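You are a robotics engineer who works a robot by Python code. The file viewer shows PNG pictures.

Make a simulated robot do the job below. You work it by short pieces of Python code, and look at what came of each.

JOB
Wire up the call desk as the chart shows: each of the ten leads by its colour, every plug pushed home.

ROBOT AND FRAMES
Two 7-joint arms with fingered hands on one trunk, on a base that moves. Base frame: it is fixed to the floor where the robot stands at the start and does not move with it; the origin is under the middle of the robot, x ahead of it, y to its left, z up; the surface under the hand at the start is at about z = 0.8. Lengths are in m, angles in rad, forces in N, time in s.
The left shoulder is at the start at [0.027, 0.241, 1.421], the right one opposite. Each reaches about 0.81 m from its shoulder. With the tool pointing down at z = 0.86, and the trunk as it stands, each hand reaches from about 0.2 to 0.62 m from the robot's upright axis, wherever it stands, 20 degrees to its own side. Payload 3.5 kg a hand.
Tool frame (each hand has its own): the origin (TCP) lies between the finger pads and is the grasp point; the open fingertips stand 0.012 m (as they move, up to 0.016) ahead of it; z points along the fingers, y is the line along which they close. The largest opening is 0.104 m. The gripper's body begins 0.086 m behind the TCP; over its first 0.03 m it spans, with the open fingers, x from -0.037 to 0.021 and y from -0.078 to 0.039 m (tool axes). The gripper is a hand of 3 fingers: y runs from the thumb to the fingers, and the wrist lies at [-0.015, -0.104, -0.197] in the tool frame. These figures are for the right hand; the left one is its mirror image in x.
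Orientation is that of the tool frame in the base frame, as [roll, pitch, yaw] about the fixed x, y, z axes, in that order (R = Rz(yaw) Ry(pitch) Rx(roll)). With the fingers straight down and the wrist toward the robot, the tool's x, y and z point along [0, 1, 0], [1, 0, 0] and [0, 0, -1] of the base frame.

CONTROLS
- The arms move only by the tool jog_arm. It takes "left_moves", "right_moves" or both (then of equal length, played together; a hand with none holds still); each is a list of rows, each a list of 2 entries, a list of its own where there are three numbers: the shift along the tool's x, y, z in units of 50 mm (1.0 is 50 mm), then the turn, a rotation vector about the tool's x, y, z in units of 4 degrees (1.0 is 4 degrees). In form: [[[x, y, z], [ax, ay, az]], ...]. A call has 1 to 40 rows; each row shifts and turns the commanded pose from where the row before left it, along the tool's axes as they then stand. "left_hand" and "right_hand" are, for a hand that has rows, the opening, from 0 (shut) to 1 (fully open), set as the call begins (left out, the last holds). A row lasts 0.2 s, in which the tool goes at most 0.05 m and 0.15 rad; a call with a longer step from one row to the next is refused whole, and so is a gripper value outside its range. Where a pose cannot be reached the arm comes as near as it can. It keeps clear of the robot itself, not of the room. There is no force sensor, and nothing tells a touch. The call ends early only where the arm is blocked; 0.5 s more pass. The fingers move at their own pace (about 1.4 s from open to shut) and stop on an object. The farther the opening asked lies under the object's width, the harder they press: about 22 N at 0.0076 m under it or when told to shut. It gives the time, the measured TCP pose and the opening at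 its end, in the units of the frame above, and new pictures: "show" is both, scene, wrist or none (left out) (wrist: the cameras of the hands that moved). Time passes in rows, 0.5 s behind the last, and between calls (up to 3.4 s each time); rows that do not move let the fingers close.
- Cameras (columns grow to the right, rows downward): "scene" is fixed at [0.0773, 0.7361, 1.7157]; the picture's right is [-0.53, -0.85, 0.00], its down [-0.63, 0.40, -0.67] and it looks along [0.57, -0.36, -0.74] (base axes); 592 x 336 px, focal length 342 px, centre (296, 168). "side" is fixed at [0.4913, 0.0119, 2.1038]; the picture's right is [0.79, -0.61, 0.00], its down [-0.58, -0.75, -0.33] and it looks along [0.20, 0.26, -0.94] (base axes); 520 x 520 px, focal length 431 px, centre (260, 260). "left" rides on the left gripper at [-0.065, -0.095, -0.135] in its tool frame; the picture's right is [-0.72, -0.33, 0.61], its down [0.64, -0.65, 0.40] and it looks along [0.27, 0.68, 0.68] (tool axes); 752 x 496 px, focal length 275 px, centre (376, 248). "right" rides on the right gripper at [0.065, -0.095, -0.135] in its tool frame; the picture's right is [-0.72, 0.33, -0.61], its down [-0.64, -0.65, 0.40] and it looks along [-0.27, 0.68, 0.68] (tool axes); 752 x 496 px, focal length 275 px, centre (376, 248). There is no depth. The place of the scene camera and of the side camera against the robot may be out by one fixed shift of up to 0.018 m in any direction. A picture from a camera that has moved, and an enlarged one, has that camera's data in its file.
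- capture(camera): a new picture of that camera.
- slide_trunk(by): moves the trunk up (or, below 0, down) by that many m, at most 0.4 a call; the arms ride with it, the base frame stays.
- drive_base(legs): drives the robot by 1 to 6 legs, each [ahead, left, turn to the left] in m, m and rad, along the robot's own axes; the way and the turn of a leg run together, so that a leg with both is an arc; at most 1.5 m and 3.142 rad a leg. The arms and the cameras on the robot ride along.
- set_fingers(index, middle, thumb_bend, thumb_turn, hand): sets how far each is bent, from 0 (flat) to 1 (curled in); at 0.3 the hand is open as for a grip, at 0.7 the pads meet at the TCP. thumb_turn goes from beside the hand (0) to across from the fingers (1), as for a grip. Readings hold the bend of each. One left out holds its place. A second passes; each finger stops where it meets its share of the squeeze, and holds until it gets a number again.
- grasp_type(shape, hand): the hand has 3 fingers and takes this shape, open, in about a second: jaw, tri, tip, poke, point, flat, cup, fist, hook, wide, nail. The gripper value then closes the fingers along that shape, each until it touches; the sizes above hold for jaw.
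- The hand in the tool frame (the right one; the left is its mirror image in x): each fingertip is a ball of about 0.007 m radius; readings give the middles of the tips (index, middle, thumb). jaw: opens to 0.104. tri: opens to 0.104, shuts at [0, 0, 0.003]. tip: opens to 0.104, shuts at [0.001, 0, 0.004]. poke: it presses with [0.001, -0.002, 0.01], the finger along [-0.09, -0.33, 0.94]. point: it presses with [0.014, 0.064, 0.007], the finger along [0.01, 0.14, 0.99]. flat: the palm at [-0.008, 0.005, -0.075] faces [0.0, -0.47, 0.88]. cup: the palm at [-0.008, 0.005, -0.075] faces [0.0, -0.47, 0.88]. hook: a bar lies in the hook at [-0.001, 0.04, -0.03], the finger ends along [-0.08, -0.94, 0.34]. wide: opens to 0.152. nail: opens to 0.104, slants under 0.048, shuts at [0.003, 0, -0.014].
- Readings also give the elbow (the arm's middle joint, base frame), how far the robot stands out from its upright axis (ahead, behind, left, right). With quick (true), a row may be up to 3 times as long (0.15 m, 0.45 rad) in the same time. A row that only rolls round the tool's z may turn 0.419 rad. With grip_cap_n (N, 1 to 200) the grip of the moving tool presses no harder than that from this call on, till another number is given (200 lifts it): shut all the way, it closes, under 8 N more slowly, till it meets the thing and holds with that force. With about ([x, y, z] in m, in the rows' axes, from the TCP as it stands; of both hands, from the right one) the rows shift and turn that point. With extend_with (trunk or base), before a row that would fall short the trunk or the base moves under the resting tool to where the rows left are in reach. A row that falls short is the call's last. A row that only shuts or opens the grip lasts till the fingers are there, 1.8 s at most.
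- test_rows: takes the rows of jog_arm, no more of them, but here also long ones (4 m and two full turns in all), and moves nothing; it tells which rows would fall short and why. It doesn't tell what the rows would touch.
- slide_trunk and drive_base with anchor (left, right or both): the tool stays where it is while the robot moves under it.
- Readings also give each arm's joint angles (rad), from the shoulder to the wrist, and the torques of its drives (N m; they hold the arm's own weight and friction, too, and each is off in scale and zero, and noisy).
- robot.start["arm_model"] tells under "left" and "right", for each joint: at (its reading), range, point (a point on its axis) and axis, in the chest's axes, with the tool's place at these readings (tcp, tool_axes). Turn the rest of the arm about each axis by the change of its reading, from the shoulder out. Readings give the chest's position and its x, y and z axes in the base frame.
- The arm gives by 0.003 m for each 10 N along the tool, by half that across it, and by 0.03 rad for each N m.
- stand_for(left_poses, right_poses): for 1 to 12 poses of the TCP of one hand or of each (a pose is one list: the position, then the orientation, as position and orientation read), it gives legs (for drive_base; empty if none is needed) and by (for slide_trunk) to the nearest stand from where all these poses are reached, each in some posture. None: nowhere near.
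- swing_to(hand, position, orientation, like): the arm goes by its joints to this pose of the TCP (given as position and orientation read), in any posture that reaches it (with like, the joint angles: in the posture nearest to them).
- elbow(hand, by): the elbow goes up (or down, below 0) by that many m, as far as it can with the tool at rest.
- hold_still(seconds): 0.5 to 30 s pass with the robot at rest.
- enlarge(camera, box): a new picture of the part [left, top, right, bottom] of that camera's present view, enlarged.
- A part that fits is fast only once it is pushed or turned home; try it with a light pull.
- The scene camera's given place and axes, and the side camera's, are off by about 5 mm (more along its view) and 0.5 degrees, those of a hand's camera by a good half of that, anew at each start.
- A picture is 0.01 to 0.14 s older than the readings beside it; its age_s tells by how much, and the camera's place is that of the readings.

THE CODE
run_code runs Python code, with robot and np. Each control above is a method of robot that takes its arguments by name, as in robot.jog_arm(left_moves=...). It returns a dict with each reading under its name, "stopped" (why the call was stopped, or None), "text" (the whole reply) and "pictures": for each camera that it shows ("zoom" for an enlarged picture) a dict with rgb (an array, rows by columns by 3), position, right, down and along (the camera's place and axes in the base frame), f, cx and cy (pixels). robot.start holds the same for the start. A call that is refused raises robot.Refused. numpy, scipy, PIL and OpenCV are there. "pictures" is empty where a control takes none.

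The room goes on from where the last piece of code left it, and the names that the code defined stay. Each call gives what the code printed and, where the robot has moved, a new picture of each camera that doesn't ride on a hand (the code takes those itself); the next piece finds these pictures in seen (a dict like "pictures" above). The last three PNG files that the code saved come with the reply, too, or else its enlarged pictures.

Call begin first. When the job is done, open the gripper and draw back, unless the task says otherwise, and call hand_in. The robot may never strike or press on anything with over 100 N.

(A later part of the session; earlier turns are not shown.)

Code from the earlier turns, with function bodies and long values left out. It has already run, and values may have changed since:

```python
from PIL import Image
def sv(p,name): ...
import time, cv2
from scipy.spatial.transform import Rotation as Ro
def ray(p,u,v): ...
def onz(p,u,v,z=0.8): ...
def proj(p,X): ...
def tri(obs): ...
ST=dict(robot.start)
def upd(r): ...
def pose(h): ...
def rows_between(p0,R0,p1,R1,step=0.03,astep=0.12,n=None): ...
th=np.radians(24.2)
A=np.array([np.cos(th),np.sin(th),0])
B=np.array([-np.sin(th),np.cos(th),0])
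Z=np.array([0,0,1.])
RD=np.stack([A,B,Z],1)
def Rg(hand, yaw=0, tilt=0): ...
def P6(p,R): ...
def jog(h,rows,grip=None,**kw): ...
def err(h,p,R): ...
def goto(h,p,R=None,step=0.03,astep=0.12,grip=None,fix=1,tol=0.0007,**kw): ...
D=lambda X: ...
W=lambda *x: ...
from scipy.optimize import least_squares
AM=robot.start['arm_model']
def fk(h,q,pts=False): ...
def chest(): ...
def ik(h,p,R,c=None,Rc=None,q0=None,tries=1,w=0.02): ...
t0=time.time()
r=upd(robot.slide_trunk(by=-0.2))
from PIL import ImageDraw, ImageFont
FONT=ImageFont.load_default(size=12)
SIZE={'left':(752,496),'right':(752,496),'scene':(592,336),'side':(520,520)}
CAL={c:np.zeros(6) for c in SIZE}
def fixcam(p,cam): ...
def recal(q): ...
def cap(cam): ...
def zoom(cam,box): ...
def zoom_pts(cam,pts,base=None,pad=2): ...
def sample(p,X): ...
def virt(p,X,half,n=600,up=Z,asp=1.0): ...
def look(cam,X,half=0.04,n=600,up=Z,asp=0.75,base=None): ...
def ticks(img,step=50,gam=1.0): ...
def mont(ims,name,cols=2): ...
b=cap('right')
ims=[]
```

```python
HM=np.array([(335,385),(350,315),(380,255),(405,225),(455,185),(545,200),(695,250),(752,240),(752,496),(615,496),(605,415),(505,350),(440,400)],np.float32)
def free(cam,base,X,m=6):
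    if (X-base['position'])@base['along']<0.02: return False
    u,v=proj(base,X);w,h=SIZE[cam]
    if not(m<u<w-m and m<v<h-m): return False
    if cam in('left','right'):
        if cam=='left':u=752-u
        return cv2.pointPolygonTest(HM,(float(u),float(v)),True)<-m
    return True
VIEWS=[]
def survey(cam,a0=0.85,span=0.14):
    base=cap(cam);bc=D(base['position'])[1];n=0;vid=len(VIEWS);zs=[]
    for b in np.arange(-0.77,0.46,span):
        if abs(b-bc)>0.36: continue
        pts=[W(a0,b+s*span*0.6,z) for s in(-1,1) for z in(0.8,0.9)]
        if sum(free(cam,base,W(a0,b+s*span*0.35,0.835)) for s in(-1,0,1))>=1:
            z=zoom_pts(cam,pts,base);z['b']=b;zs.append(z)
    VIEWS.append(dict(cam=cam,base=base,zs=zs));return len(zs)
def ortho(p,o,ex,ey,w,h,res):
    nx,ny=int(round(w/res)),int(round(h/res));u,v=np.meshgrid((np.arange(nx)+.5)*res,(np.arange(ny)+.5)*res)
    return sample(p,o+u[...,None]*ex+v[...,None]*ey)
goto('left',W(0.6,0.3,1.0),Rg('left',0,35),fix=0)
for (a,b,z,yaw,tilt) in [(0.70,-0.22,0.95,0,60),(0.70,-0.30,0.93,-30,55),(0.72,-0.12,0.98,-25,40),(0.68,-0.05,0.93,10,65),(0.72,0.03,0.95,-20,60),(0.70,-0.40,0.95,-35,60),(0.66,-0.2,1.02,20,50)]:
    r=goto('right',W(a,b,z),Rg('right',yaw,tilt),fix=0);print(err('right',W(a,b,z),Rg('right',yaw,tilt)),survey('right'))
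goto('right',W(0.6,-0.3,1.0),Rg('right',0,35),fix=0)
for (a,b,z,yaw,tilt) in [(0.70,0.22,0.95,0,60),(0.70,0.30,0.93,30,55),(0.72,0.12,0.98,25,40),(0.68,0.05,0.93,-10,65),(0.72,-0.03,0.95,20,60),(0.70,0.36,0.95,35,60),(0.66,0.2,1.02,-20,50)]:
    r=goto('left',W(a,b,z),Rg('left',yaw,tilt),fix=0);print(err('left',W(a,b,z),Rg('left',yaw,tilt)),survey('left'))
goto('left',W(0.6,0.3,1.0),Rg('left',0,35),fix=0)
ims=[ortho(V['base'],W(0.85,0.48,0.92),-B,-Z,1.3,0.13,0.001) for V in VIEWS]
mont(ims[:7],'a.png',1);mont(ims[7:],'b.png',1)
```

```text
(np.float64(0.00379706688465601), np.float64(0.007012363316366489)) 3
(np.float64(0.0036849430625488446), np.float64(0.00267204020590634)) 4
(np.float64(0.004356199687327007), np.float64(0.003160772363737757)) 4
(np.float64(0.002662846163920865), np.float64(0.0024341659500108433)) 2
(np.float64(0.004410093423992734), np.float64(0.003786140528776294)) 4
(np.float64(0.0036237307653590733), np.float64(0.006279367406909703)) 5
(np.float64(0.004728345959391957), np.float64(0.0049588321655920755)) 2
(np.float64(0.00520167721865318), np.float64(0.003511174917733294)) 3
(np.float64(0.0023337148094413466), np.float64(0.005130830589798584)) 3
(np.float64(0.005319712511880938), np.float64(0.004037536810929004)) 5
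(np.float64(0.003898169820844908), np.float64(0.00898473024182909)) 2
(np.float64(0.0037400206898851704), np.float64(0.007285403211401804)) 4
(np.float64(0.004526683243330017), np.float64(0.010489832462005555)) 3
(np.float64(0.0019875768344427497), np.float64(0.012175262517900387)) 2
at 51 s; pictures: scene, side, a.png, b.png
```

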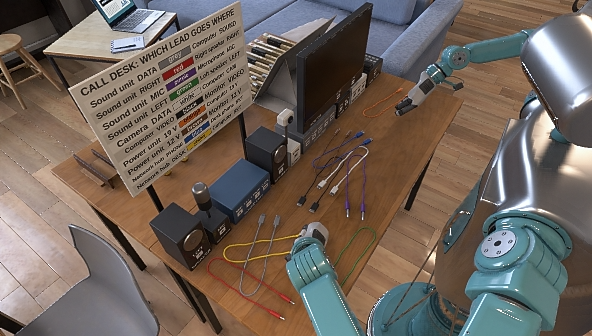

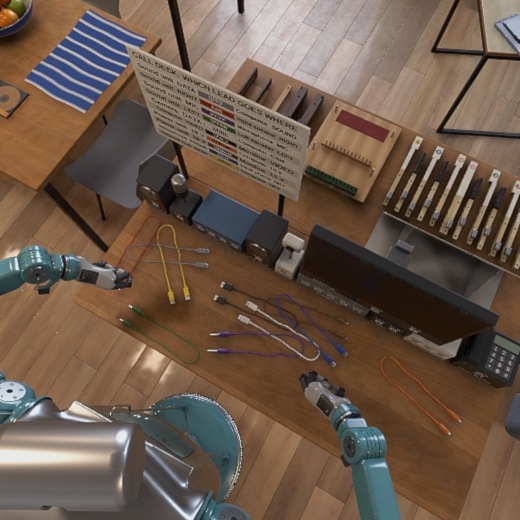

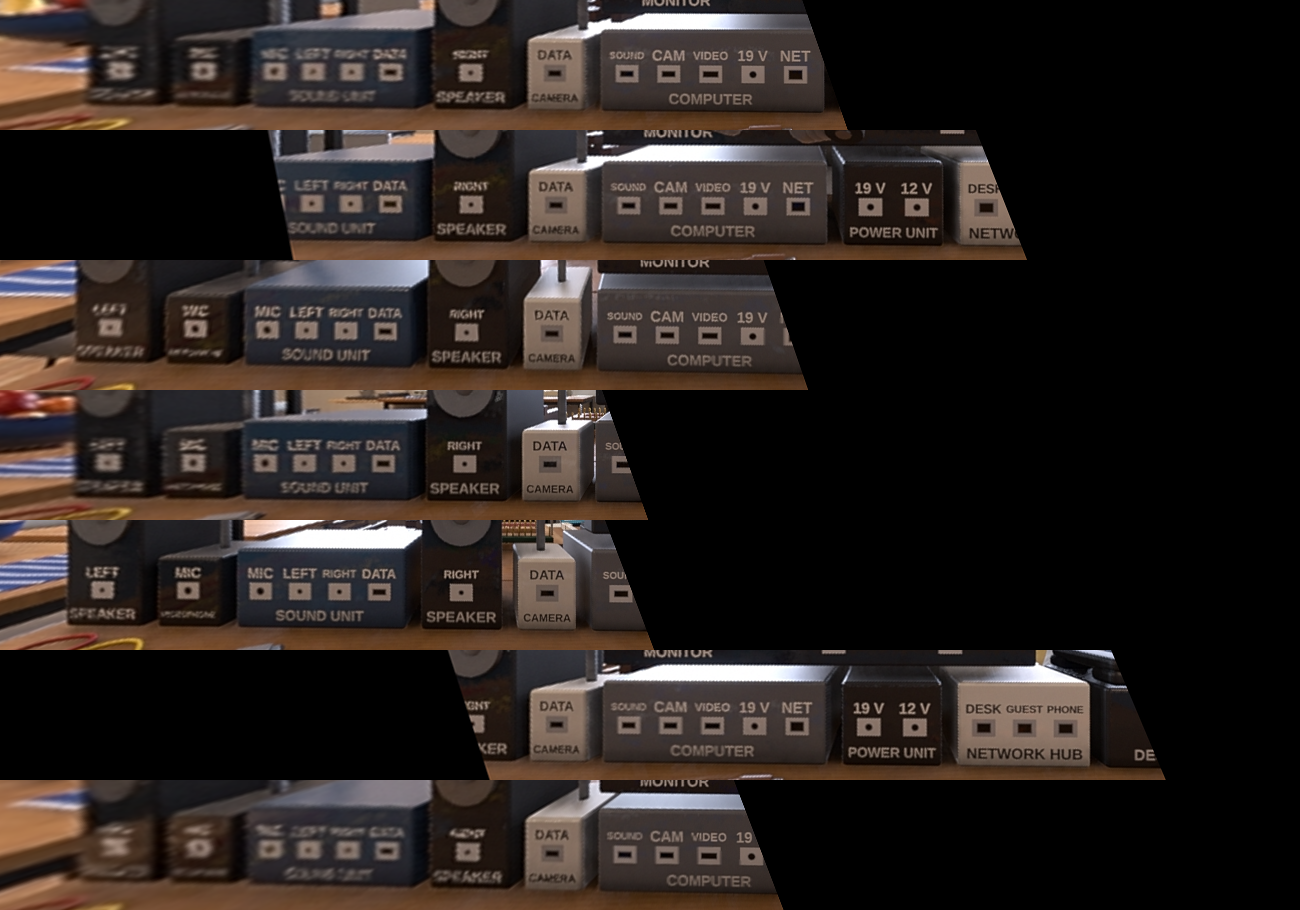

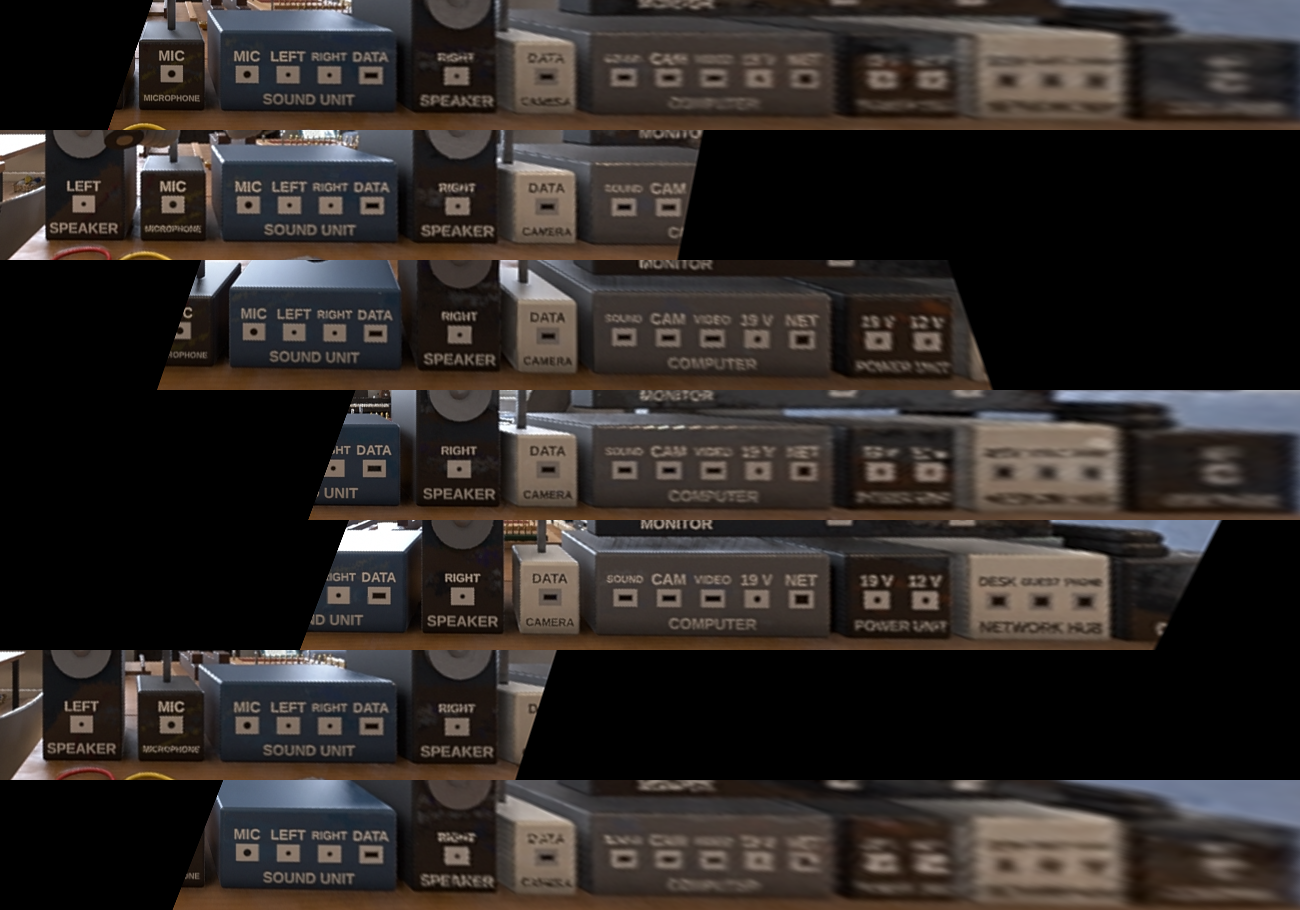

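```python
def ob(i,x,y):
    V=VIEWS[i]['base'];X=W(0.85,0.48-x/1000,0.92-(y-130*(i%7))/1000);return (V,*proj(V,X))
man={'Lspk':[(4,102,591),(8,84,204)],'mic':[(4,188,591),(8,172,204)],'suMIC':[(4,260,591),(8,248,205)],'suLEFT':[(4,300,591),(8,289,205)],'suRIGHT':[(4,340,592),(8,330,206)],'suDATA':[(4,379,592),(8,371,206)],'Rspk':[(4,461,592),(8,457,206),(1,471,204)],'cam':[(1,556,205),(8,547,206)],
'SOUND':[(1,628,206),(11,625,598)],'CAM':[(1,670,206),(11,669,598)],'VIDEO':[(1,713,206),(11,713,598)],'c19':[(1,755,206),(11,757,599)],'NET':[(1,798,206),(11,802,599)],'P19':[(5,868,727),(11,877,600)],'P12':[(5,914,727),(11,925,600)],'DESK':[(5,983,728),(11,998,601)],'GUEST':[(5,1024,728),(11,1041,601)],'PHONE':[(5,1065,729),(11,1084,601)]}
SK={}
for k,v in man.items():
    X,res=tri([ob(*o) for o in v]);SK[k]=X;print(k,D(X),res)
P=np.array([D(x) for x in SK.values()]);print(np.polyfit(P[:,1],P[:,0],1))
```

```text
Lspk [0.8675 0.4006 0.8414] [0.0011 0.0011]
mic [0.8659 0.308  0.8419] [0.0011 0.0011]
suMIC [0.8621 0.2293 0.8428] [0.0017 0.0017]
suLEFT [0.8613 0.1872 0.843 ] [0.0017 0.0017]
suRIGHT [0.8605 0.1452 0.8423] [0.0017 0.0017]
suDATA [0.8586 0.1042 0.8429] [0.0017 0.0017]
Rspk [0.8577 0.0181 0.8433] [0.0023 0.0021 0.0011]
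cam [ 0.8548 -0.0724  0.8429] [0.0005 0.0005]
SOUND [ 0.8528 -0.1463  0.842 ] [0.001 0.001]
CAM [ 0.8509 -0.1895  0.8427] [0.001 0.001]
VIDEO [ 0.85   -0.2329  0.843 ] [0.0009 0.0009]
c19 [ 0.8483 -0.2751  0.8432] [0.0013 0.0013]
NET [ 0.8465 -0.3179  0.8438] [0.0013 0.0013]
P19 [ 0.8437 -0.3881  0.844 ] [0.0013 0.0013]
P12 [ 0.8424 -0.4331  0.8445] [0.0012 0.0012]
DESK [ 0.8398 -0.4997  0.8445] [0.0012 0.0012]
GUEST [ 0.8386 -0.5389  0.845 ] [0.0011 0.0011]
PHONE [ 0.8371 -0.5776  0.8451] [0.0007 0.0007]
[0.0309 0.8561]
at 51 s; pictures: none, as the robot has not moved
```

```python
def setframe(t):
    global th,A,B,RD
    th=t;A=np.array([np.cos(th),np.sin(th),0]);B=np.array([-np.sin(th),np.cos(th),0]);RD=np.stack([A,B,Z],1)
setframe(th-np.arctan(0.0309))
from scipy.ndimage import gaussian_filter1d as gf
def inimg(p,X,m=1):
    uv=proj(p,X);h,w=p['rgb'].shape[:2]
    return np.all((uv[...,0]>m)&(uv[...,0]<w-m)&(uv[...,1]>m)&(uv[...,1]<h-m))
def edgepair(prof,lo,hi,sgn):
    g=gf(prof,1.5,order=1)*sgn;best=(-1,0,0)
    n=len(g);S=np.minimum(g[:,None],-g[None,:])+0.3*(g[:,None]-g[None,:]);I,J=np.indices((n,n));S[(J-I<lo)|(J-I>hi)|(I<2)|(J>n-3)]=-1e9
    i,j=np.unravel_index(S.argmax(),S.shape)
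    def sub(k,s):
        a,b,c=s*g[k-1:k+2];d=a-2*b+c;return k+(np.clip(0.5*(a-c)/d,-1,1) if d<0 else 0)
    return sub(i,1)+.5,sub(j,-1)+.5,S[i,j]
def findsock(p,k,X=None,res=0.00015):
    X=SK[k] if X is None else X;w,h=0.038,0.027;o=X+B*w/2+Z*h/2
    if not inimg(p,np.array([o,o-B*w,o-Z*h,o-B*w-Z*h])): return None
    im=ortho(p,o,-B,-Z,w,h,res);g=im.astype(float).mean(2);sgn=-1 if k in('cam','DESK','GUEST','PHONE') else 1
    cx,cy=g.shape[1]/2,g.shape[0]/2
    for it in range(2):
        y0,y1,sy=edgepair(g[:,max(0,int(cx-0.008/res)):int(cx+0.008/res)].mean(1),0.015/res,0.020/res,sgn);cy=(y0+y1)/2
        x0,x1,sx=edgepair(g[max(0,int(cy-0.007/res)):int(cy+0.007/res)].mean(0),0.020/res,0.026/res,sgn);cx=(x0+x1)/2
    Y=o-B*cx*res-Z*cy*res
    return dict(uv=proj(p,Y),X=Y,w=(x1-x0)*res,h=(y1-y0)*res,im=im,box=(x0,y0,x1,y1),s=min(sx,sy))
def collect():
    OBS=[]
    for i,V in enumerate(VIEWS):
        for k in SK:
            if not free(V['cam'],recal(V['base']),SK[k],10): continue
            d=SK[k]-V['base']['position']
            if abs(d@B)>1.4*(d@A): continue
            zs=sorted(V['zs'],key=lambda z:-z['f'])
            for z in zs:
                f=findsock(recal(z),k)
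                if f: OBS.append(dict(i=i,k=k,p=z,**f));break
    return OBS
OBS=collect();print(len(OBS))
def ba(OBS,cams=('left','right'),pv=True):
    ks=[k for k in SK if sum(o['k']==k for o in OBS)>=2];O=[o for o in OBS if o['k'] in ks];vs=sorted({o['i'] for o in O})
    x0=np.r_[np.concatenate([CAL[c] for c in cams]),np.concatenate([SK[k] for k in ks]),np.zeros(6*len(vs))]
    n1=6*len(cams);n2=n1+3*len(ks)
    dl=[np.array([(o['uv'][0]-o['p']['cx'])/o['p']['f'],(o['uv'][1]-o['p']['cy'])/o['p']['f'],1]) for o in O];dl=np.array(dl);dl/=np.linalg.norm(dl,axis=1)[:,None]
    R0=np.array([o['p']['R0'] for o in O]);p0=np.array([o['p']['p0'] for o in O]);ci=np.array([cams.index(o['p']['cam']) for o in O]);ki=np.array([ks.index(o['k']) for o in O]);vi=np.array([vs.index(o['i']) for o in O])
    def f(x,raw=False):
        c=x[:n1].reshape(-1,6)[ci]+x[n2:].reshape(-1,6)[vi];X=x[n1:n2].reshape(-1,3)[ki]
        L=np.einsum('nji,nj->ni',R0,X-p0)-c[:,:3];L=Ro.from_rotvec(-c[:,3:]).apply(L)
        e=np.cross(L,dl)
        if raw: return np.linalg.norm(e,axis=1)
        return np.r_[e.ravel()/0.00012,(x[:n1].reshape(-1,6)/np.array([.004]*3+[.008]*3)).ravel(),(x[n2:].reshape(-1,6)/np.array([.0002]*3+[.0008]*3)).ravel()]
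    o=least_squares(f,x0,loss='soft_l1',x_scale=0.001);x=o.x
    for j,c in enumerate(cams): CAL[c]=x[6*j:6*j+6]
    for j,k in enumerate(ks): SK[k]=x[n1+3*j:n1+3*j+3]
    e=f(x,True);print('res mm median',np.median(e)*1e3,'90%',np.percentile(e,90)*1e3,'max',e.max()*1e3);print(CAL);print('per view rms',x[n2:].reshape(-1,6).std(0)*1e3)
    return e
ba(OBS);OBS=collect();e=ba(OBS)
for k in SK: print(k,D(SK[k]),sum(o['k']==k for o in OBS),np.round([np.median([o[q] for o in OBS if o['k']==k] or [0])*1e3 for q in 'wh'],1))
ims=[]
for k in SK:
    oo=[o for o in OBS if o['k']==k]
    if oo:
        o=min(oo,key=lambda o:np.linalg.norm(o['p']['p0']-SK[k]));im=Image.fromarray(o['im']);d=ImageDraw.Draw(im);d.rectangle(o['box'],outline='red');d.text((2,2),k,fill='yellow',font=FONT);ims.append(im)
mont(ims,'a.png',5)
```

```text
99
res mm median 0.02743775528213357 90% 0.07460846814461285 max 0.1377895702798728
{'left': array([ 0.0005,  0.0009,  0.0005, -0.0005,  0.001 ,  0.0019]), 'right': array([-0.0026, -0.0026, -0.0033, -0.0019,  0.001 ,  0.0013]), 'scene': array([0., 0., 0., 0., 0., 0.]), 'side': array([0., 0., 0., 0., 0., 0.])}
per view rms [0.1145 0.1824 0.3033 0.644  0.7965 0.8395]
res mm median 0.025287190725596723 90% 0.07420701103674425 max 0.14908103107568588
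{'left': array([ 0.0006,  0.0008,  0.0006, -0.0006,  0.0007,  0.0021]), 'right': array([-0.0027, -0.0026, -0.0032, -0.002 ,  0.001 ,  0.0014]), 'scene': array([0., 0., 0., 0., 0., 0.]), 'side': array([0., 0., 0., 0., 0., 0.])}
per view rms [0.1175 0.1773 0.3118 0.6562 0.7869 0.8396]
Lspk [0.8537 0.4284 0.8404] 3 [23.5 17.6]
mic [0.854  0.3347 0.8405] 4 [23.2 17.5]
suMIC [0.8542 0.2566 0.8406] 6 [23.3 17.5]
suLEFT [0.8545 0.2147 0.8406] 6 [23.3 17.6]
suRIGHT [0.8546 0.1727 0.8406] 8 [23.3 17.5]
suDATA [0.8549 0.1308 0.8406] 10 [23.3 17.5]
Rspk [0.8555 0.0452 0.8405] 12 [23.4 17.6]
cam [ 0.856  -0.0434  0.8405] 10 [23.1 17.4]
SOUND [ 0.8564 -0.1186  0.8405] 8 [23.3 17.5]
CAM [ 0.8567 -0.1617  0.8405] 7 [23.3 17.5]
VIDEO [ 0.8569 -0.2047  0.8405] 7 [23.2 17.5]
c19 [ 0.8571 -0.2476  0.8405] 6 [23.3 17.5]
NET [ 0.8573 -0.2907  0.8405] 4 [23.2 17.5]
P19 [ 0.8576 -0.3628  0.8406] 3 [23.4 17.6]
P12 [ 0.8575 -0.4085  0.8407] 2 [23.4 17.5]
DESK [ 0.8549 -0.4735  0.8445] 1 [22.8 20.1]
GUEST [ 0.8549 -0.5127  0.845 ] 1 [22.7 17.2]
PHONE [ 0.8546 -0.5514  0.8451] 1 [22.7 17.1]
at 51 s; pictures: a.png
```

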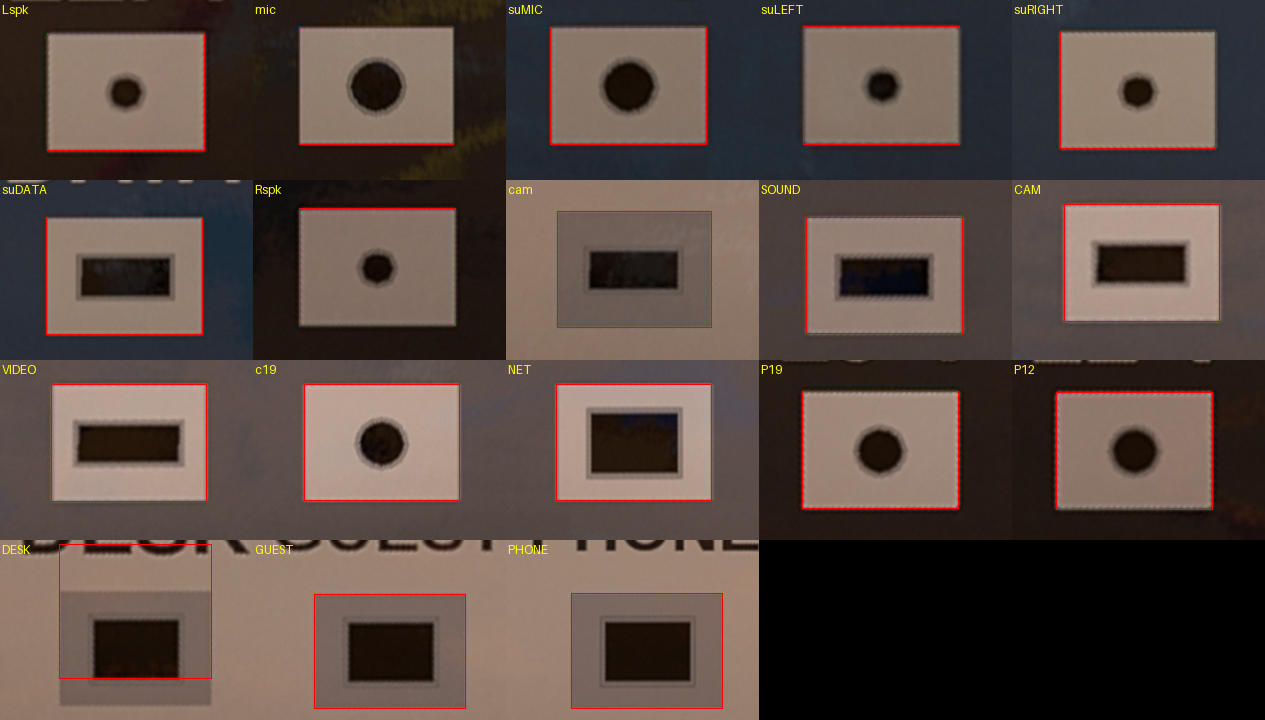

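```python
ks=[k for k in SK if k not in('DESK','GUEST','PHONE')]
P=np.array([D(SK[k]) for k in ks]);m=np.polyfit(P[:,1],P[:,0],1);setframe(th-np.arctan(m[0]));P=np.array([D(SK[k]) for k in ks]);A0=P[:,0].mean();print(np.degrees(th),A0,P[:,0].std())
def grip(h,w,**kw): return jog(h,[[[0,0,0],[0,0,0]]],grip=float(np.clip(w/0.104,0,1)),**kw)
goto('left',W(0.58,0.2,1.0),Rg('left',0,45),fix=0)
goto('right',W(0.62,-0.05,0.94),Rg('right',-65,15),fix=0)
ims=[]
def toolview(cam,h,res=0.00025):
    p,R=pose(h);o=p-R[:,1]*0.075-R[:,2]*0.09
    pts=[o+R[:,1]*a+R[:,2]*b for a in(0,.15) for b in(0,.11)]
    z=zoom_pts(cam,pts);im=Image.fromarray(ortho(z,o,R[:,1],R[:,2],0.15,0.11,res));d=ImageDraw.Draw(im)
    for y in np.arange(-0.07,0.071,0.01):
        for zz in np.arange(-0.08,0.021,0.01):
            u,v=(y+.075)/res,(zz+.09)/res;d.ellipse([u-1,v-1,u+1,v+1],fill='red' if abs(y)<1e-4 or abs(zz)<1e-4 else 'yellow')
    return im
for sh in('nail','tip','jaw'):
    upd(robot.grasp_type(shape=sh,hand='right'))
    for w in(0.028,0.014):
        grip('right',w);print(sh,w,ST['right_gripper_width'],ST['right_bend'],ST['right_fingertips']);ims.append(toolview('left','right'))
mont(ims,'a.png',2)
```

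```text
22.72928244015471 0.8556883207388047 0.00014161145893374524
nail 0.028 0.0268 [0.71, 0.93, 0.5, 1.0] [[0.0015, 0.0205, -0.0139], [-0.0089, -0.0046, -0.0466], [0.001, -0.0223, -0.0147]]
nail 0.014 0.0131 [0.74, 0.93, 0.5, 1.0] [[0.0034, 0.0127, -0.0133], [-0.0092, -0.0047, -0.0483], [0.0025, -0.0142, -0.0162]]
tip 0.028 0.0281 [0.61, 0.93, 0.58, 1.0] [[-0.0007, 0.0189, 0.0042], [-0.0088, -0.0037, -0.0469], [-0.0004, -0.0198, 0.0022]]
tip 0.014 0.0127 [0.65, 0.93, 0.65, 1.0] [[0.0009, 0.0128, 0.0037], [-0.0087, -0.0039, -0.0474], [-0.0003, -0.0128, 0.0032]]
jaw 0.028 0.028 [0.6, 0.59, 0.6, 1.0] [[0.0058, 0.0211, 0.0042], [-0.0111, 0.0223, 0.0039], [-0.0009, -0.0204, 0.0028]]
jaw 0.014 0.0153 [0.67, 0.65, 0.64, 1.0] [[0.0058, 0.0124, 0.0027], [-0.0108, 0.0148, 0.0025], [0.0009, -0.012, 0.0019]]
at 67 s; pictures: scene, side, a.png
```

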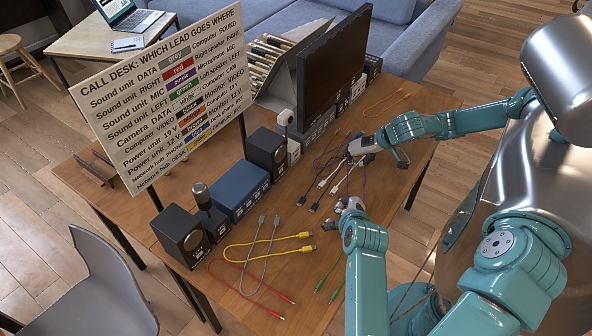

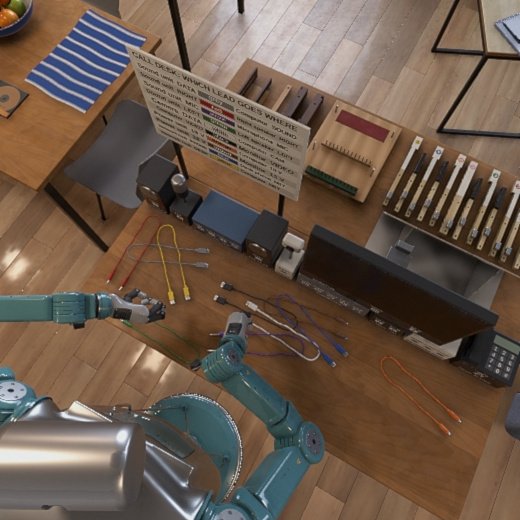

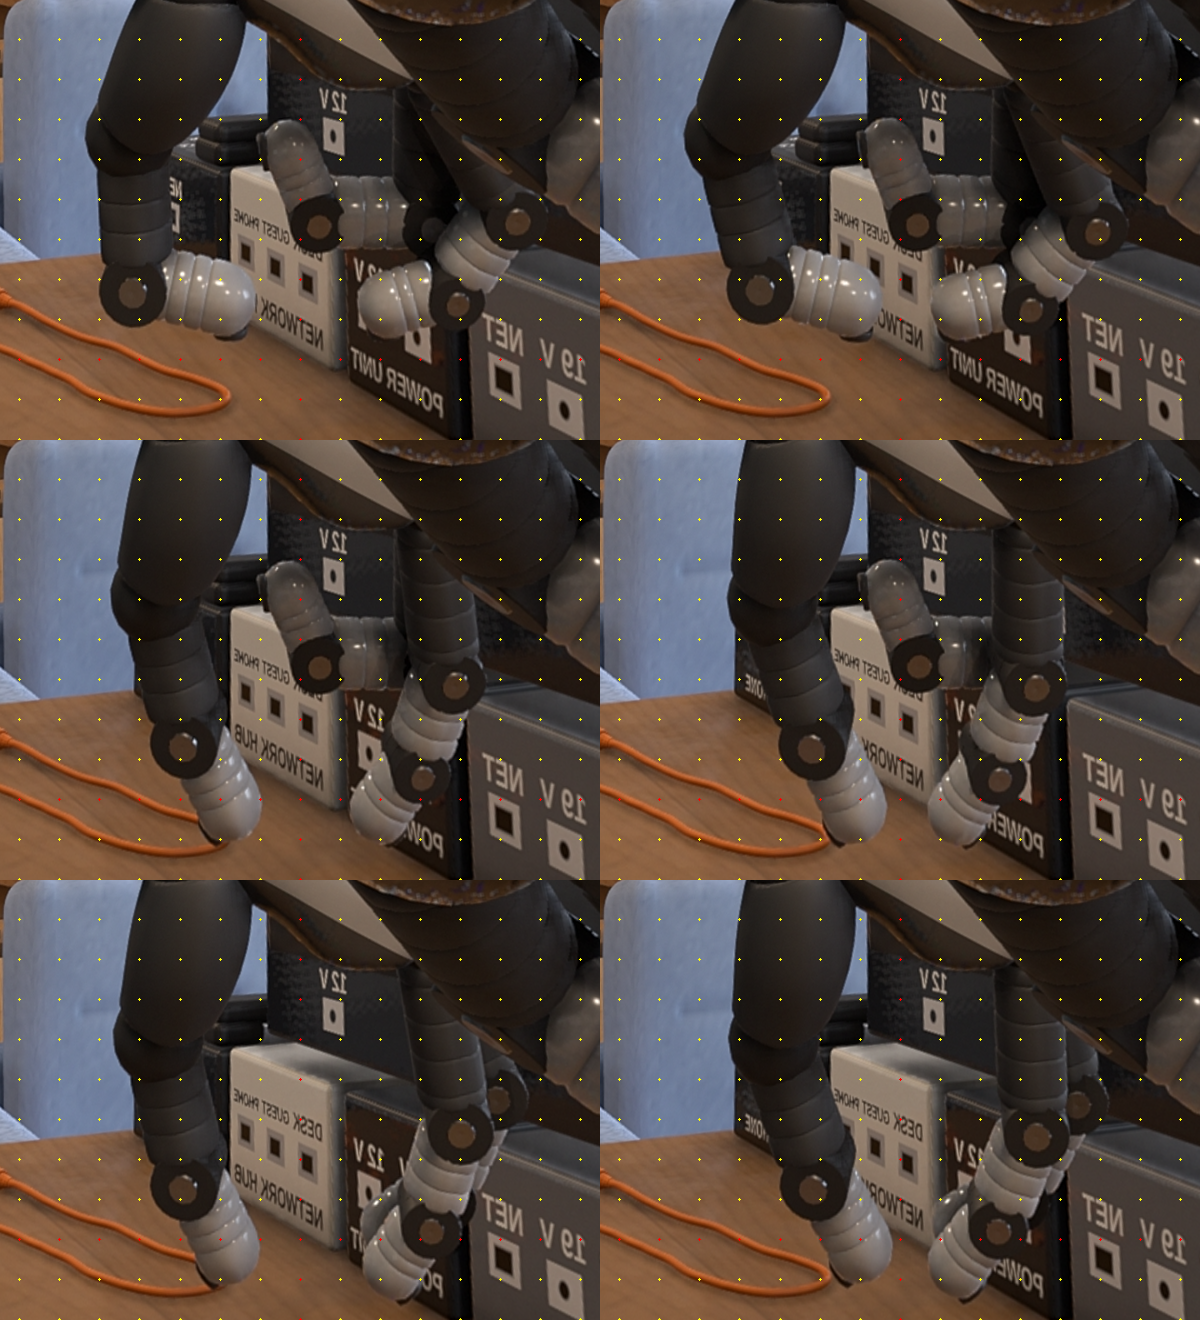

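```python
for h in('left','right'): upd(robot.grasp_type(shape='tip',hand=h)); grip(h,0.028)
goto('right',W(0.60,-0.2,1.03),Rg('right',0,25),fix=0)
goto('left',W(0.60,0.25,1.03),Rg('left',0,25),fix=0)
bl,br=cap('left'),cap('right')
def gray(a): 
    g=a.astype(np.float32).mean(2);return cv2.GaussianBlur(g,(0,0),1)-cv2.GaussianBlur(g,(0,0),12)
for c in [W(0.80,0.07,0.8),W(0.62,0.09,0.8),W(0.52,-0.03,0.8)]:
    pts=[c+A*i*0.04+B*j*0.04 for i in(-1,1) for j in(-1,1)]
    zl,zr=zoom_pts('left',pts,bl),zoom_pts('right',pts,br);sc=[]
    zs=np.arange(0.792,0.812,0.0005)
    for z in zs:
        o=c+A*0.025+B*0.025;o[2]=z
        a,b=[gray(ortho(p,o,-B,-A,0.05,0.05,0.0003)) for p in(zl,zr)];sc.append(np.corrcoef(a.ravel(),b.ravel())[0,1])
    print(D(c),zs[np.argmax(sc)],max(sc))
V=VIEWS[3];z=min(V['zs'],key=lambda z:abs(z['b']+0.05));recal(z)
mont([ticks(ortho(z,W(A0,0.02,0.87),-B,-Z,0.14,0.08,0.0002))],'a.png')
def deskmap(a0=0.88,a1=0.44,b0=0.52,b1=-0.82,res=0.001,z=0.805,cam='side',grid=0.1):
    base=cap(cam);nx=int(round((b0-b1)/res));ny=int(round((a0-a1)/res));out=np.zeros((ny,nx,3),np.uint8);T=400
    for x in range(0,nx,T):
      for y in range(0,ny,T+50):
        w=min(T,nx-x);h=min(T+50,ny-y);o=W(a0-y*res,b0-x*res,z)
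        p=zoom_pts(cam,[o,o-B*w*res,o-A*h*res,o-B*w*res-A*h*res],base);out[y:y+h,x:x+w]=ortho(p,o,-B,-A,w*res,h*res,res)
    im=Image.fromarray((255*(out/255.)**0.8).astype(np.uint8));d=ImageDraw.Draw(im)
    for b in np.arange(np.ceil(b1/grid)*grid,b0,grid):
        d.text(((b0-b)/res-12,ny-14),'%.2f'%b,fill='cyan',font=FONT)
        for a in np.arange(np.ceil(a1/grid)*grid,a0,grid):
            u,v=(b0-b)/res,(a0-a)/res;d.line([u-3,v,u+3,v],fill='cyan');d.line([u,v-3,u,v+3],fill='cyan')
    for a in np.arange(np.ceil(a1/grid)*grid,a0,grid): d.text((1,(a0-a)/res-6),'%.2f'%a,fill='cyan',font=FONT)
    return im
deskmap().save('b.png')
ims=[]
for cam in('side','scene'):
    base=cap(cam)
    for b in(0.46,0.16,-0.14):
        o=W(A0,b,0.88);p=zoom_pts(cam,[o,o-B*.3,o-Z*.08,o-B*.3-Z*.08],base);im=Image.fromarray(ortho(p,o,-B,-Z,0.3,0.08,0.0005));d=ImageDraw.Draw(im)
        for k,X in SK.items():
            u,v=(b-D(X)[1])/.0005,(0.88-X[2])/.0005;d.ellipse([u-2,v-2,u+2,v+2],fill='red')
        ims.append(ticks(im))
mont(ims,'c.png',2)
```

```text
[0.8  0.07 0.8 ] 0.8004999999999991 0.7168042886275292
[0.62 0.09 0.8 ] 0.8004999999999991 0.7386253046727458
[ 0.52 -0.03  0.8 ] 0.8044999999999987 0.6007121972061161
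at 76 s; pictures: scene, side, a.png, b.png, c.png
```

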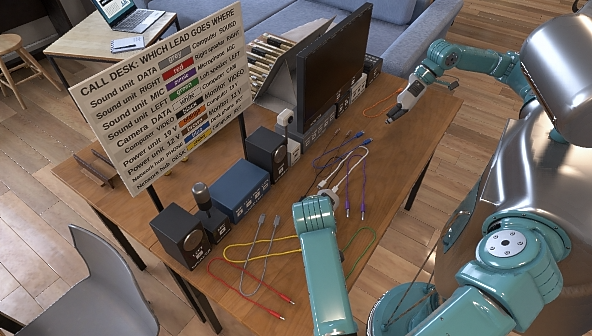

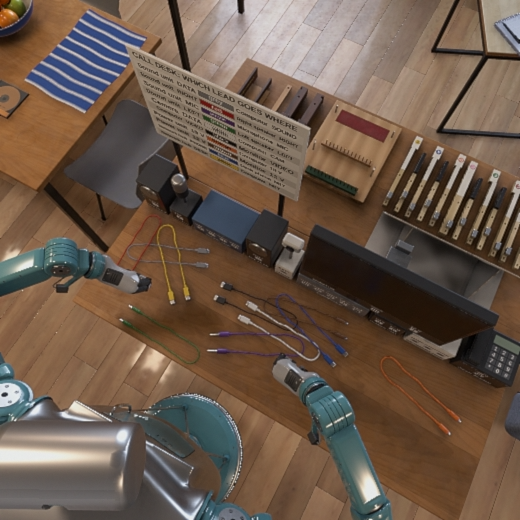

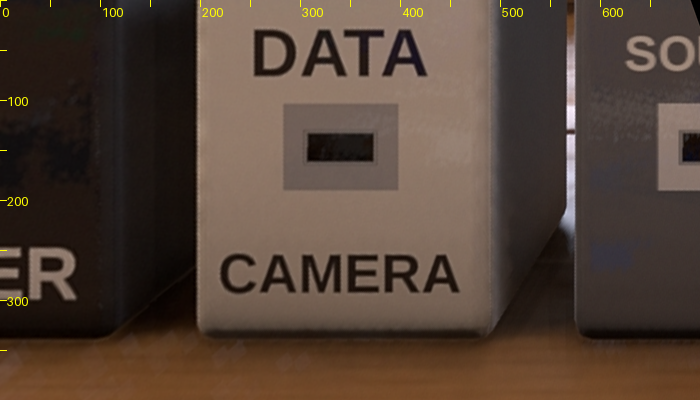

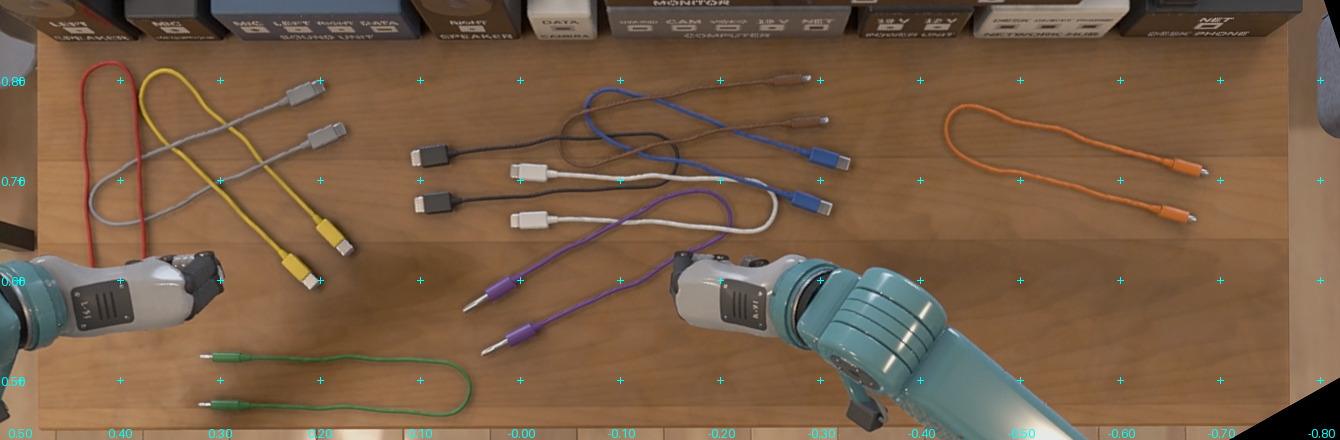

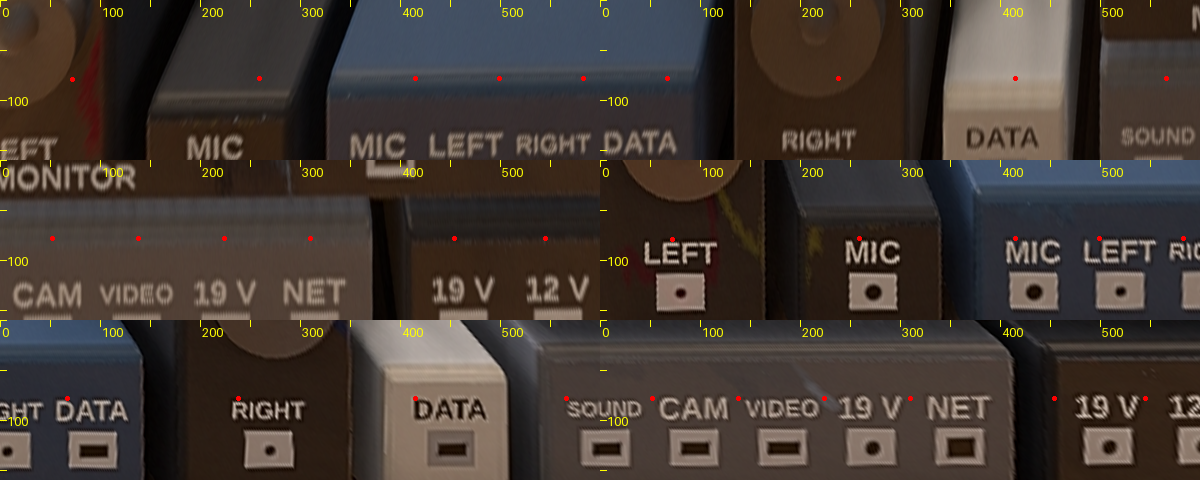

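```python
ZT=0.8005
def fitfixed(cam,pairs):
    # pairs: (picture, uv, X)
    def f(c):
        CAL[cam]=c;r=[]
        for p,uv,X in pairs:
            o,d=ray(recal(p),*uv);r.append(np.cross(X-o,d)/0.0004)
        return np.r_[np.concatenate(r),c/np.array([.015]*3+[.012]*3)]
    o=least_squares(f,CAL[cam],loss='soft_l1',x_scale=0.001);r=f(o.x)[:-6].reshape(-1,3)*0.4
    print(cam,o.x,len(pairs),'res mm',np.median(np.linalg.norm(r,axis=1)),np.linalg.norm(r,axis=1).max())
PAIRS={}
for cam,lst in(('side',[('mic',0.46,211,174),('suMIC',0.46,375,173),('Rspk',0.16,218,171),('cam',0.16,402,170),('CAM',-0.14,47,166),('NET',-0.14,315,165),('P12',-0.14,558,163)]),
               ('scene',[('Lspk',0.46,81,133),('suMIC',0.46,434,132),('suDATA',0.16,93,131),('cam',0.16,451,129),('CAM',-0.14,94,128),('NET',-0.14,361,127),('P19',-0.14,508,126)])):
    CAL[cam]=np.zeros(6);base=cap(cam)
    fitfixed(cam,[(base,proj(base,W(A0,b-u*.0005,0.88-v*.0005)),SK[k]) for k,b,u,v in lst])
    for it in range(2):
        pr=[];base=cap(cam)
        for k in ks:
            p=zoom_pts(cam,[SK[k]+B*i*.035+Z*j*.03 for i in(-1,1) for j in(-1,1)],base);f=findsock(p,k)
            if f and abs(f['w']-.0233)<.0012 and abs(f['h']-.0175)<.002: pr.append((p,f['uv'],SK[k]))
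        fitfixed(cam,pr)
    PAIRS[cam]=pr
# table patches
for cam in('side','scene'):
    pr=list(PAIRS[cam]);base=cap(cam)
    for a in(0.5,0.56,0.65,0.72,0.8):
        for b in np.arange(-0.3,0.4,0.07):
            c=W(a,b,ZT);pts=[c+A*i*0.03+B*j*0.03 for i in(-1,1) for j in(-1,1)]
            hs=[(h,bb) for h,bb in(('left',bl),('right',br)) if all(free(h,bb,x) for x in pts)]
            if not hs: continue
            h,bb=min(hs,key=lambda t:np.linalg.norm(t[1]['position']-c))
            if np.linalg.norm(bb['position']-c)>0.5: continue
            zh=zoom_pts(h,pts,bb);zs_=zoom_pts(cam,[c+(x-c)*1.6 for x in pts],base)
            t=gray(ortho(zh,c+A*.03+B*.03,-B,-A,.06,.06,.0005))[10:-10,10:-10];s=gray(ortho(zs_,c+A*.04+B*.04,-B,-A,.08,.08,.0005))
            if t.std()>3.0: continue
            m=cv2.matchTemplate(s,t,cv2.TM_CCOEFF_NORMED);_,mx,_,(u,v)=cv2.minMaxLoc(m)
            if mx>0.6:
                Y=c-B*(u-30)*.0005-A*(v-30)*.0005;pr.append((zs_,proj(zs_,Y),c));print(cam,a,round(b,2),round(mx,2),(u-30)/2,(v-30)/2)
    fitfixed(cam,pr)
goto('right',W(0.55,-0.42,1.03),Rg('right',0,25),fix=0)
goto('left',W(0.5,0.45,1.03),Rg('left',0,25),fix=0)
deskmap(a0=0.88,a1=0.45,b0=0.5,b1=-0.4,res=0.00065).save('a.png')
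```

```text
side [-0.0065 -0.0099  0.0086  0.0002  0.0117  0.0013] 7 res mm 0.2784237777399979 0.4287075701940207
side [ 0.0021 -0.0062  0.0009  0.0043  0.0047  0.0024] 14 res mm 0.12660485956038908 0.40192946565237614
side [ 0.0034 -0.0054  0.0006  0.005   0.0037  0.0027] 15 res mm 0.10315733035105105 0.3310209846809762
scene [-0.0025 -0.0096  0.0052 -0.0019 -0.0064  0.0044] 7 res mm 0.10887812674369103 0.3144602840371008
scene [-0.0046 -0.007   0.0068  0.0001 -0.0047  0.0043] 15 res mm 0.10874287882374405 0.32376544508623084
scene [-0.0047 -0.007   0.0069  0.0001 -0.0046  0.0043] 15 res mm 0.11068670157319734 0.295588235332559
side 0.5 -0.16 0.88 -1.0 1.5
side 0.5 -0.02 0.83 -0.5 1.5
side 0.56 -0.09 0.91 -0.5 1.5
side 0.56 0.12 0.88 -1.5 0.0
side 0.65 0.05 0.93 -0.5 0.0
side 0.65 0.12 0.96 -0.5 0.0
side [0.0011 0.008  0.0015 0.0149 0.0056 0.001 ] 21 res mm 0.24088841989529944 1.0208338046249987
scene 0.5 -0.16 0.91 -0.5 1.0
scene 0.5 -0.02 0.79 -1.0 1.5
scene 0.56 -0.23 0.96 -1.0 1.5
scene 0.56 -0.16 0.95 -0.5 1.5
scene 0.56 -0.09 0.89 -0.5 1.0
scene 0.65 -0.3 0.88 -0.5 1.0
scene 0.65 0.33 0.98 -1.0 0.0
scene [-0.0099 -0.0064  0.0102  0.0006 -0.0004  0.002 ] 22 res mm 0.19225930968077215 0.9809157888781301
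at 80 s; pictures: scene, side, a.png
```

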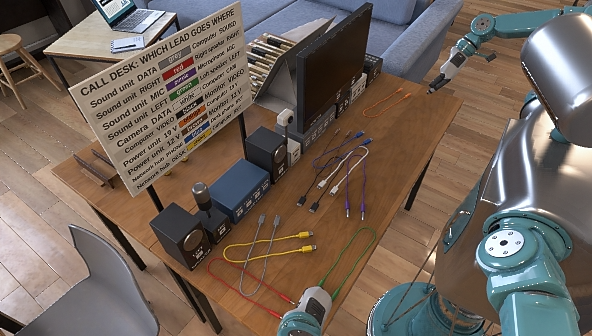

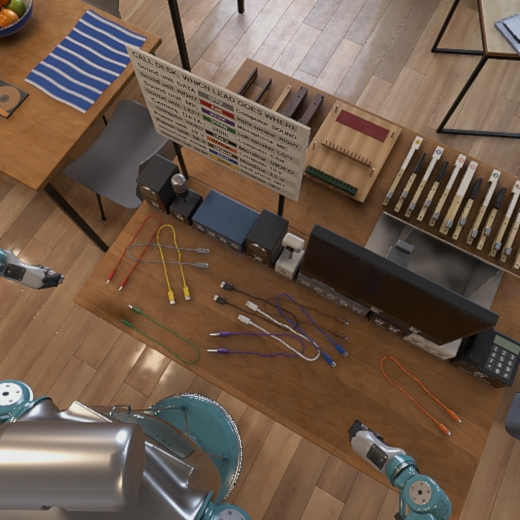

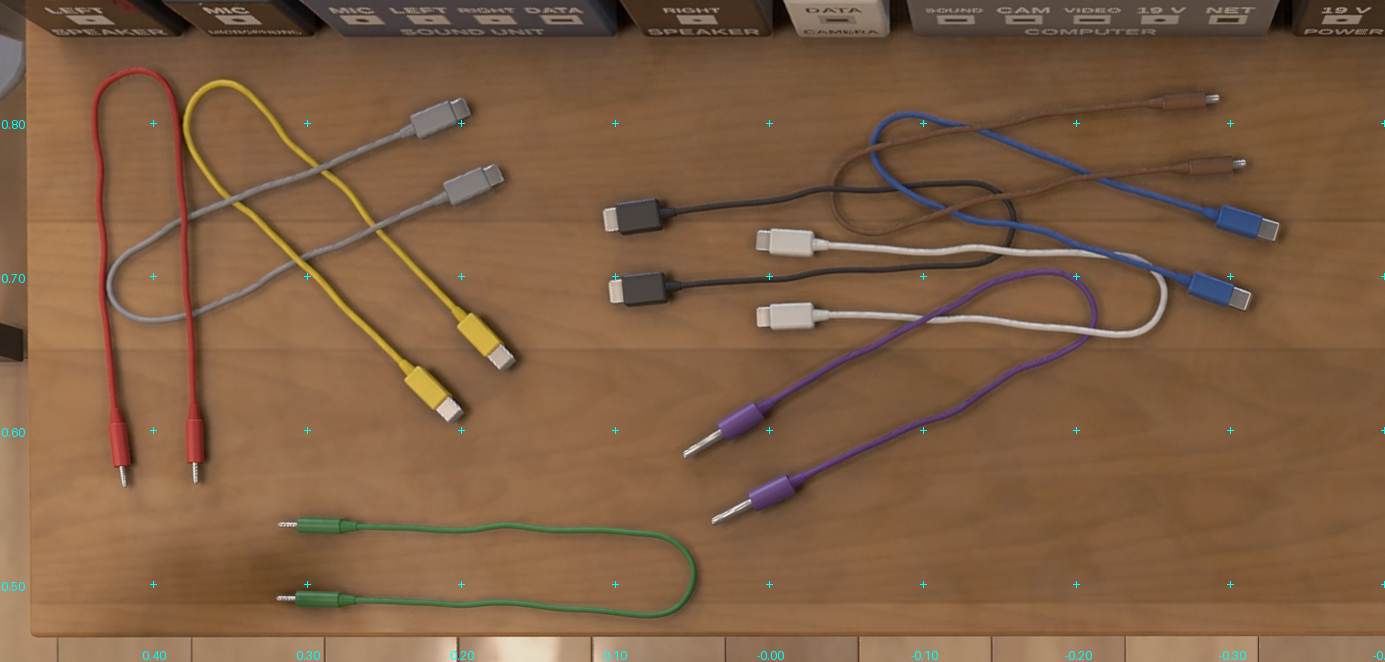

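```python
def base_to(a,b,yaw=0,**kw):
    x,y,hd=ST['robot x, y, heading'];d=W(a,b,0)[:2]-np.array([x,y]);c,s=np.cos(hd),np.sin(hd)
    dt=th+np.radians(yaw)-hd;legs=[[float(c*d[0]+s*d[1]),float(-s*d[0]+c*d[1]),0.0]]
    if abs(dt)>0.03: legs.append([0,0,float(dt)])
    r=upd(robot.drive_base(legs=legs,**kw));x,y,hd=ST['robot x, y, heading'];print('base at',D([x,y,0])[:2],round(np.degrees(hd-th),1));return r
goto('right',W(0.62,-0.25,1.0),Rg('right',0,35),fix=0)
goto('left',W(0.62,0.25,1.0),Rg('left',0,35),fix=0)
base_to(0.19,-0.40)
def survey2(cam,bs=np.arange(-0.74,-0.2,0.12)):
    base=cap(cam);bc=D(base['position'])[1];zs=[]
    for b in bs:
        if abs(b-bc)>0.36: continue
        pts=[W(A0,b+s*0.08,z) for s in(-1,1) for z in(0.81,0.96)]
        if sum(free(cam,base,W(A0,b+s*.04,z)) for s in(-1,0,1) for z in(.84,.93))>=1:
            z=zoom_pts(cam,pts,base);z['b']=b;zs.append(z)
    VIEWS.append(dict(cam=cam,base=base,zs=zs));return len(zs)
n0=len(VIEWS)
for (a,b,z,yaw,tilt) in [(0.70,-0.62,1.0,-20,70),(0.70,-0.72,0.97,-25,65),(0.70,-0.45,1.03,-15,75),(0.68,-0.56,1.04,0,70)]:
    r=goto('right',W(a,b,z),Rg('right',yaw,tilt),fix=0);print(err('right',W(a,b,z),Rg('right',yaw,tilt)),survey2('right'))
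goto('right',W(0.60,-0.75,1.05),Rg('right',0,35),fix=0)
for (a,b,z,yaw,tilt) in [(0.70,-0.3,1.03,10,75),(0.70,-0.48,1.0,0,70),(0.70,-0.40,1.02,20,70)]:
    r=goto('left',W(a,b,z),Rg('left',yaw,tilt),fix=0);print(err('left',W(a,b,z),Rg('left',yaw,tilt)),survey2('left'))
goto('left',W(0.60,-0.15,1.05),Rg('left',0,35),fix=0)
ims=[ticks(ortho(V['base'],W(A0,-0.2,0.98),-B,-Z,0.6,0.19,0.001)) for V in VIEWS[n0:]]
mont(ims,'a.png',2)
```

```text
base at [ 0.1868 -0.3914] 0.5
(np.float64(0.0010368557793754955), np.float64(0.005491812798864349)) 4
(np.float64(0.0021225623454100262), np.float64(0.003810091293874314)) 3
(np.float64(0.003347686612072892), np.float64(0.003427955484715185)) 4
(np.float64(0.0057214325488686105), np.float64(0.009821020303464578)) 3
(np.float64(0.0023734226141825313), np.float64(0.00279317830866282)) 3
(np.float64(0.002918120749358838), np.float64(0.0035688948918370226)) 4
(np.float64(0.002205928581129152), np.float64(0.005699980641383436)) 4
at 105 s; pictures: scene, side, a.png
```

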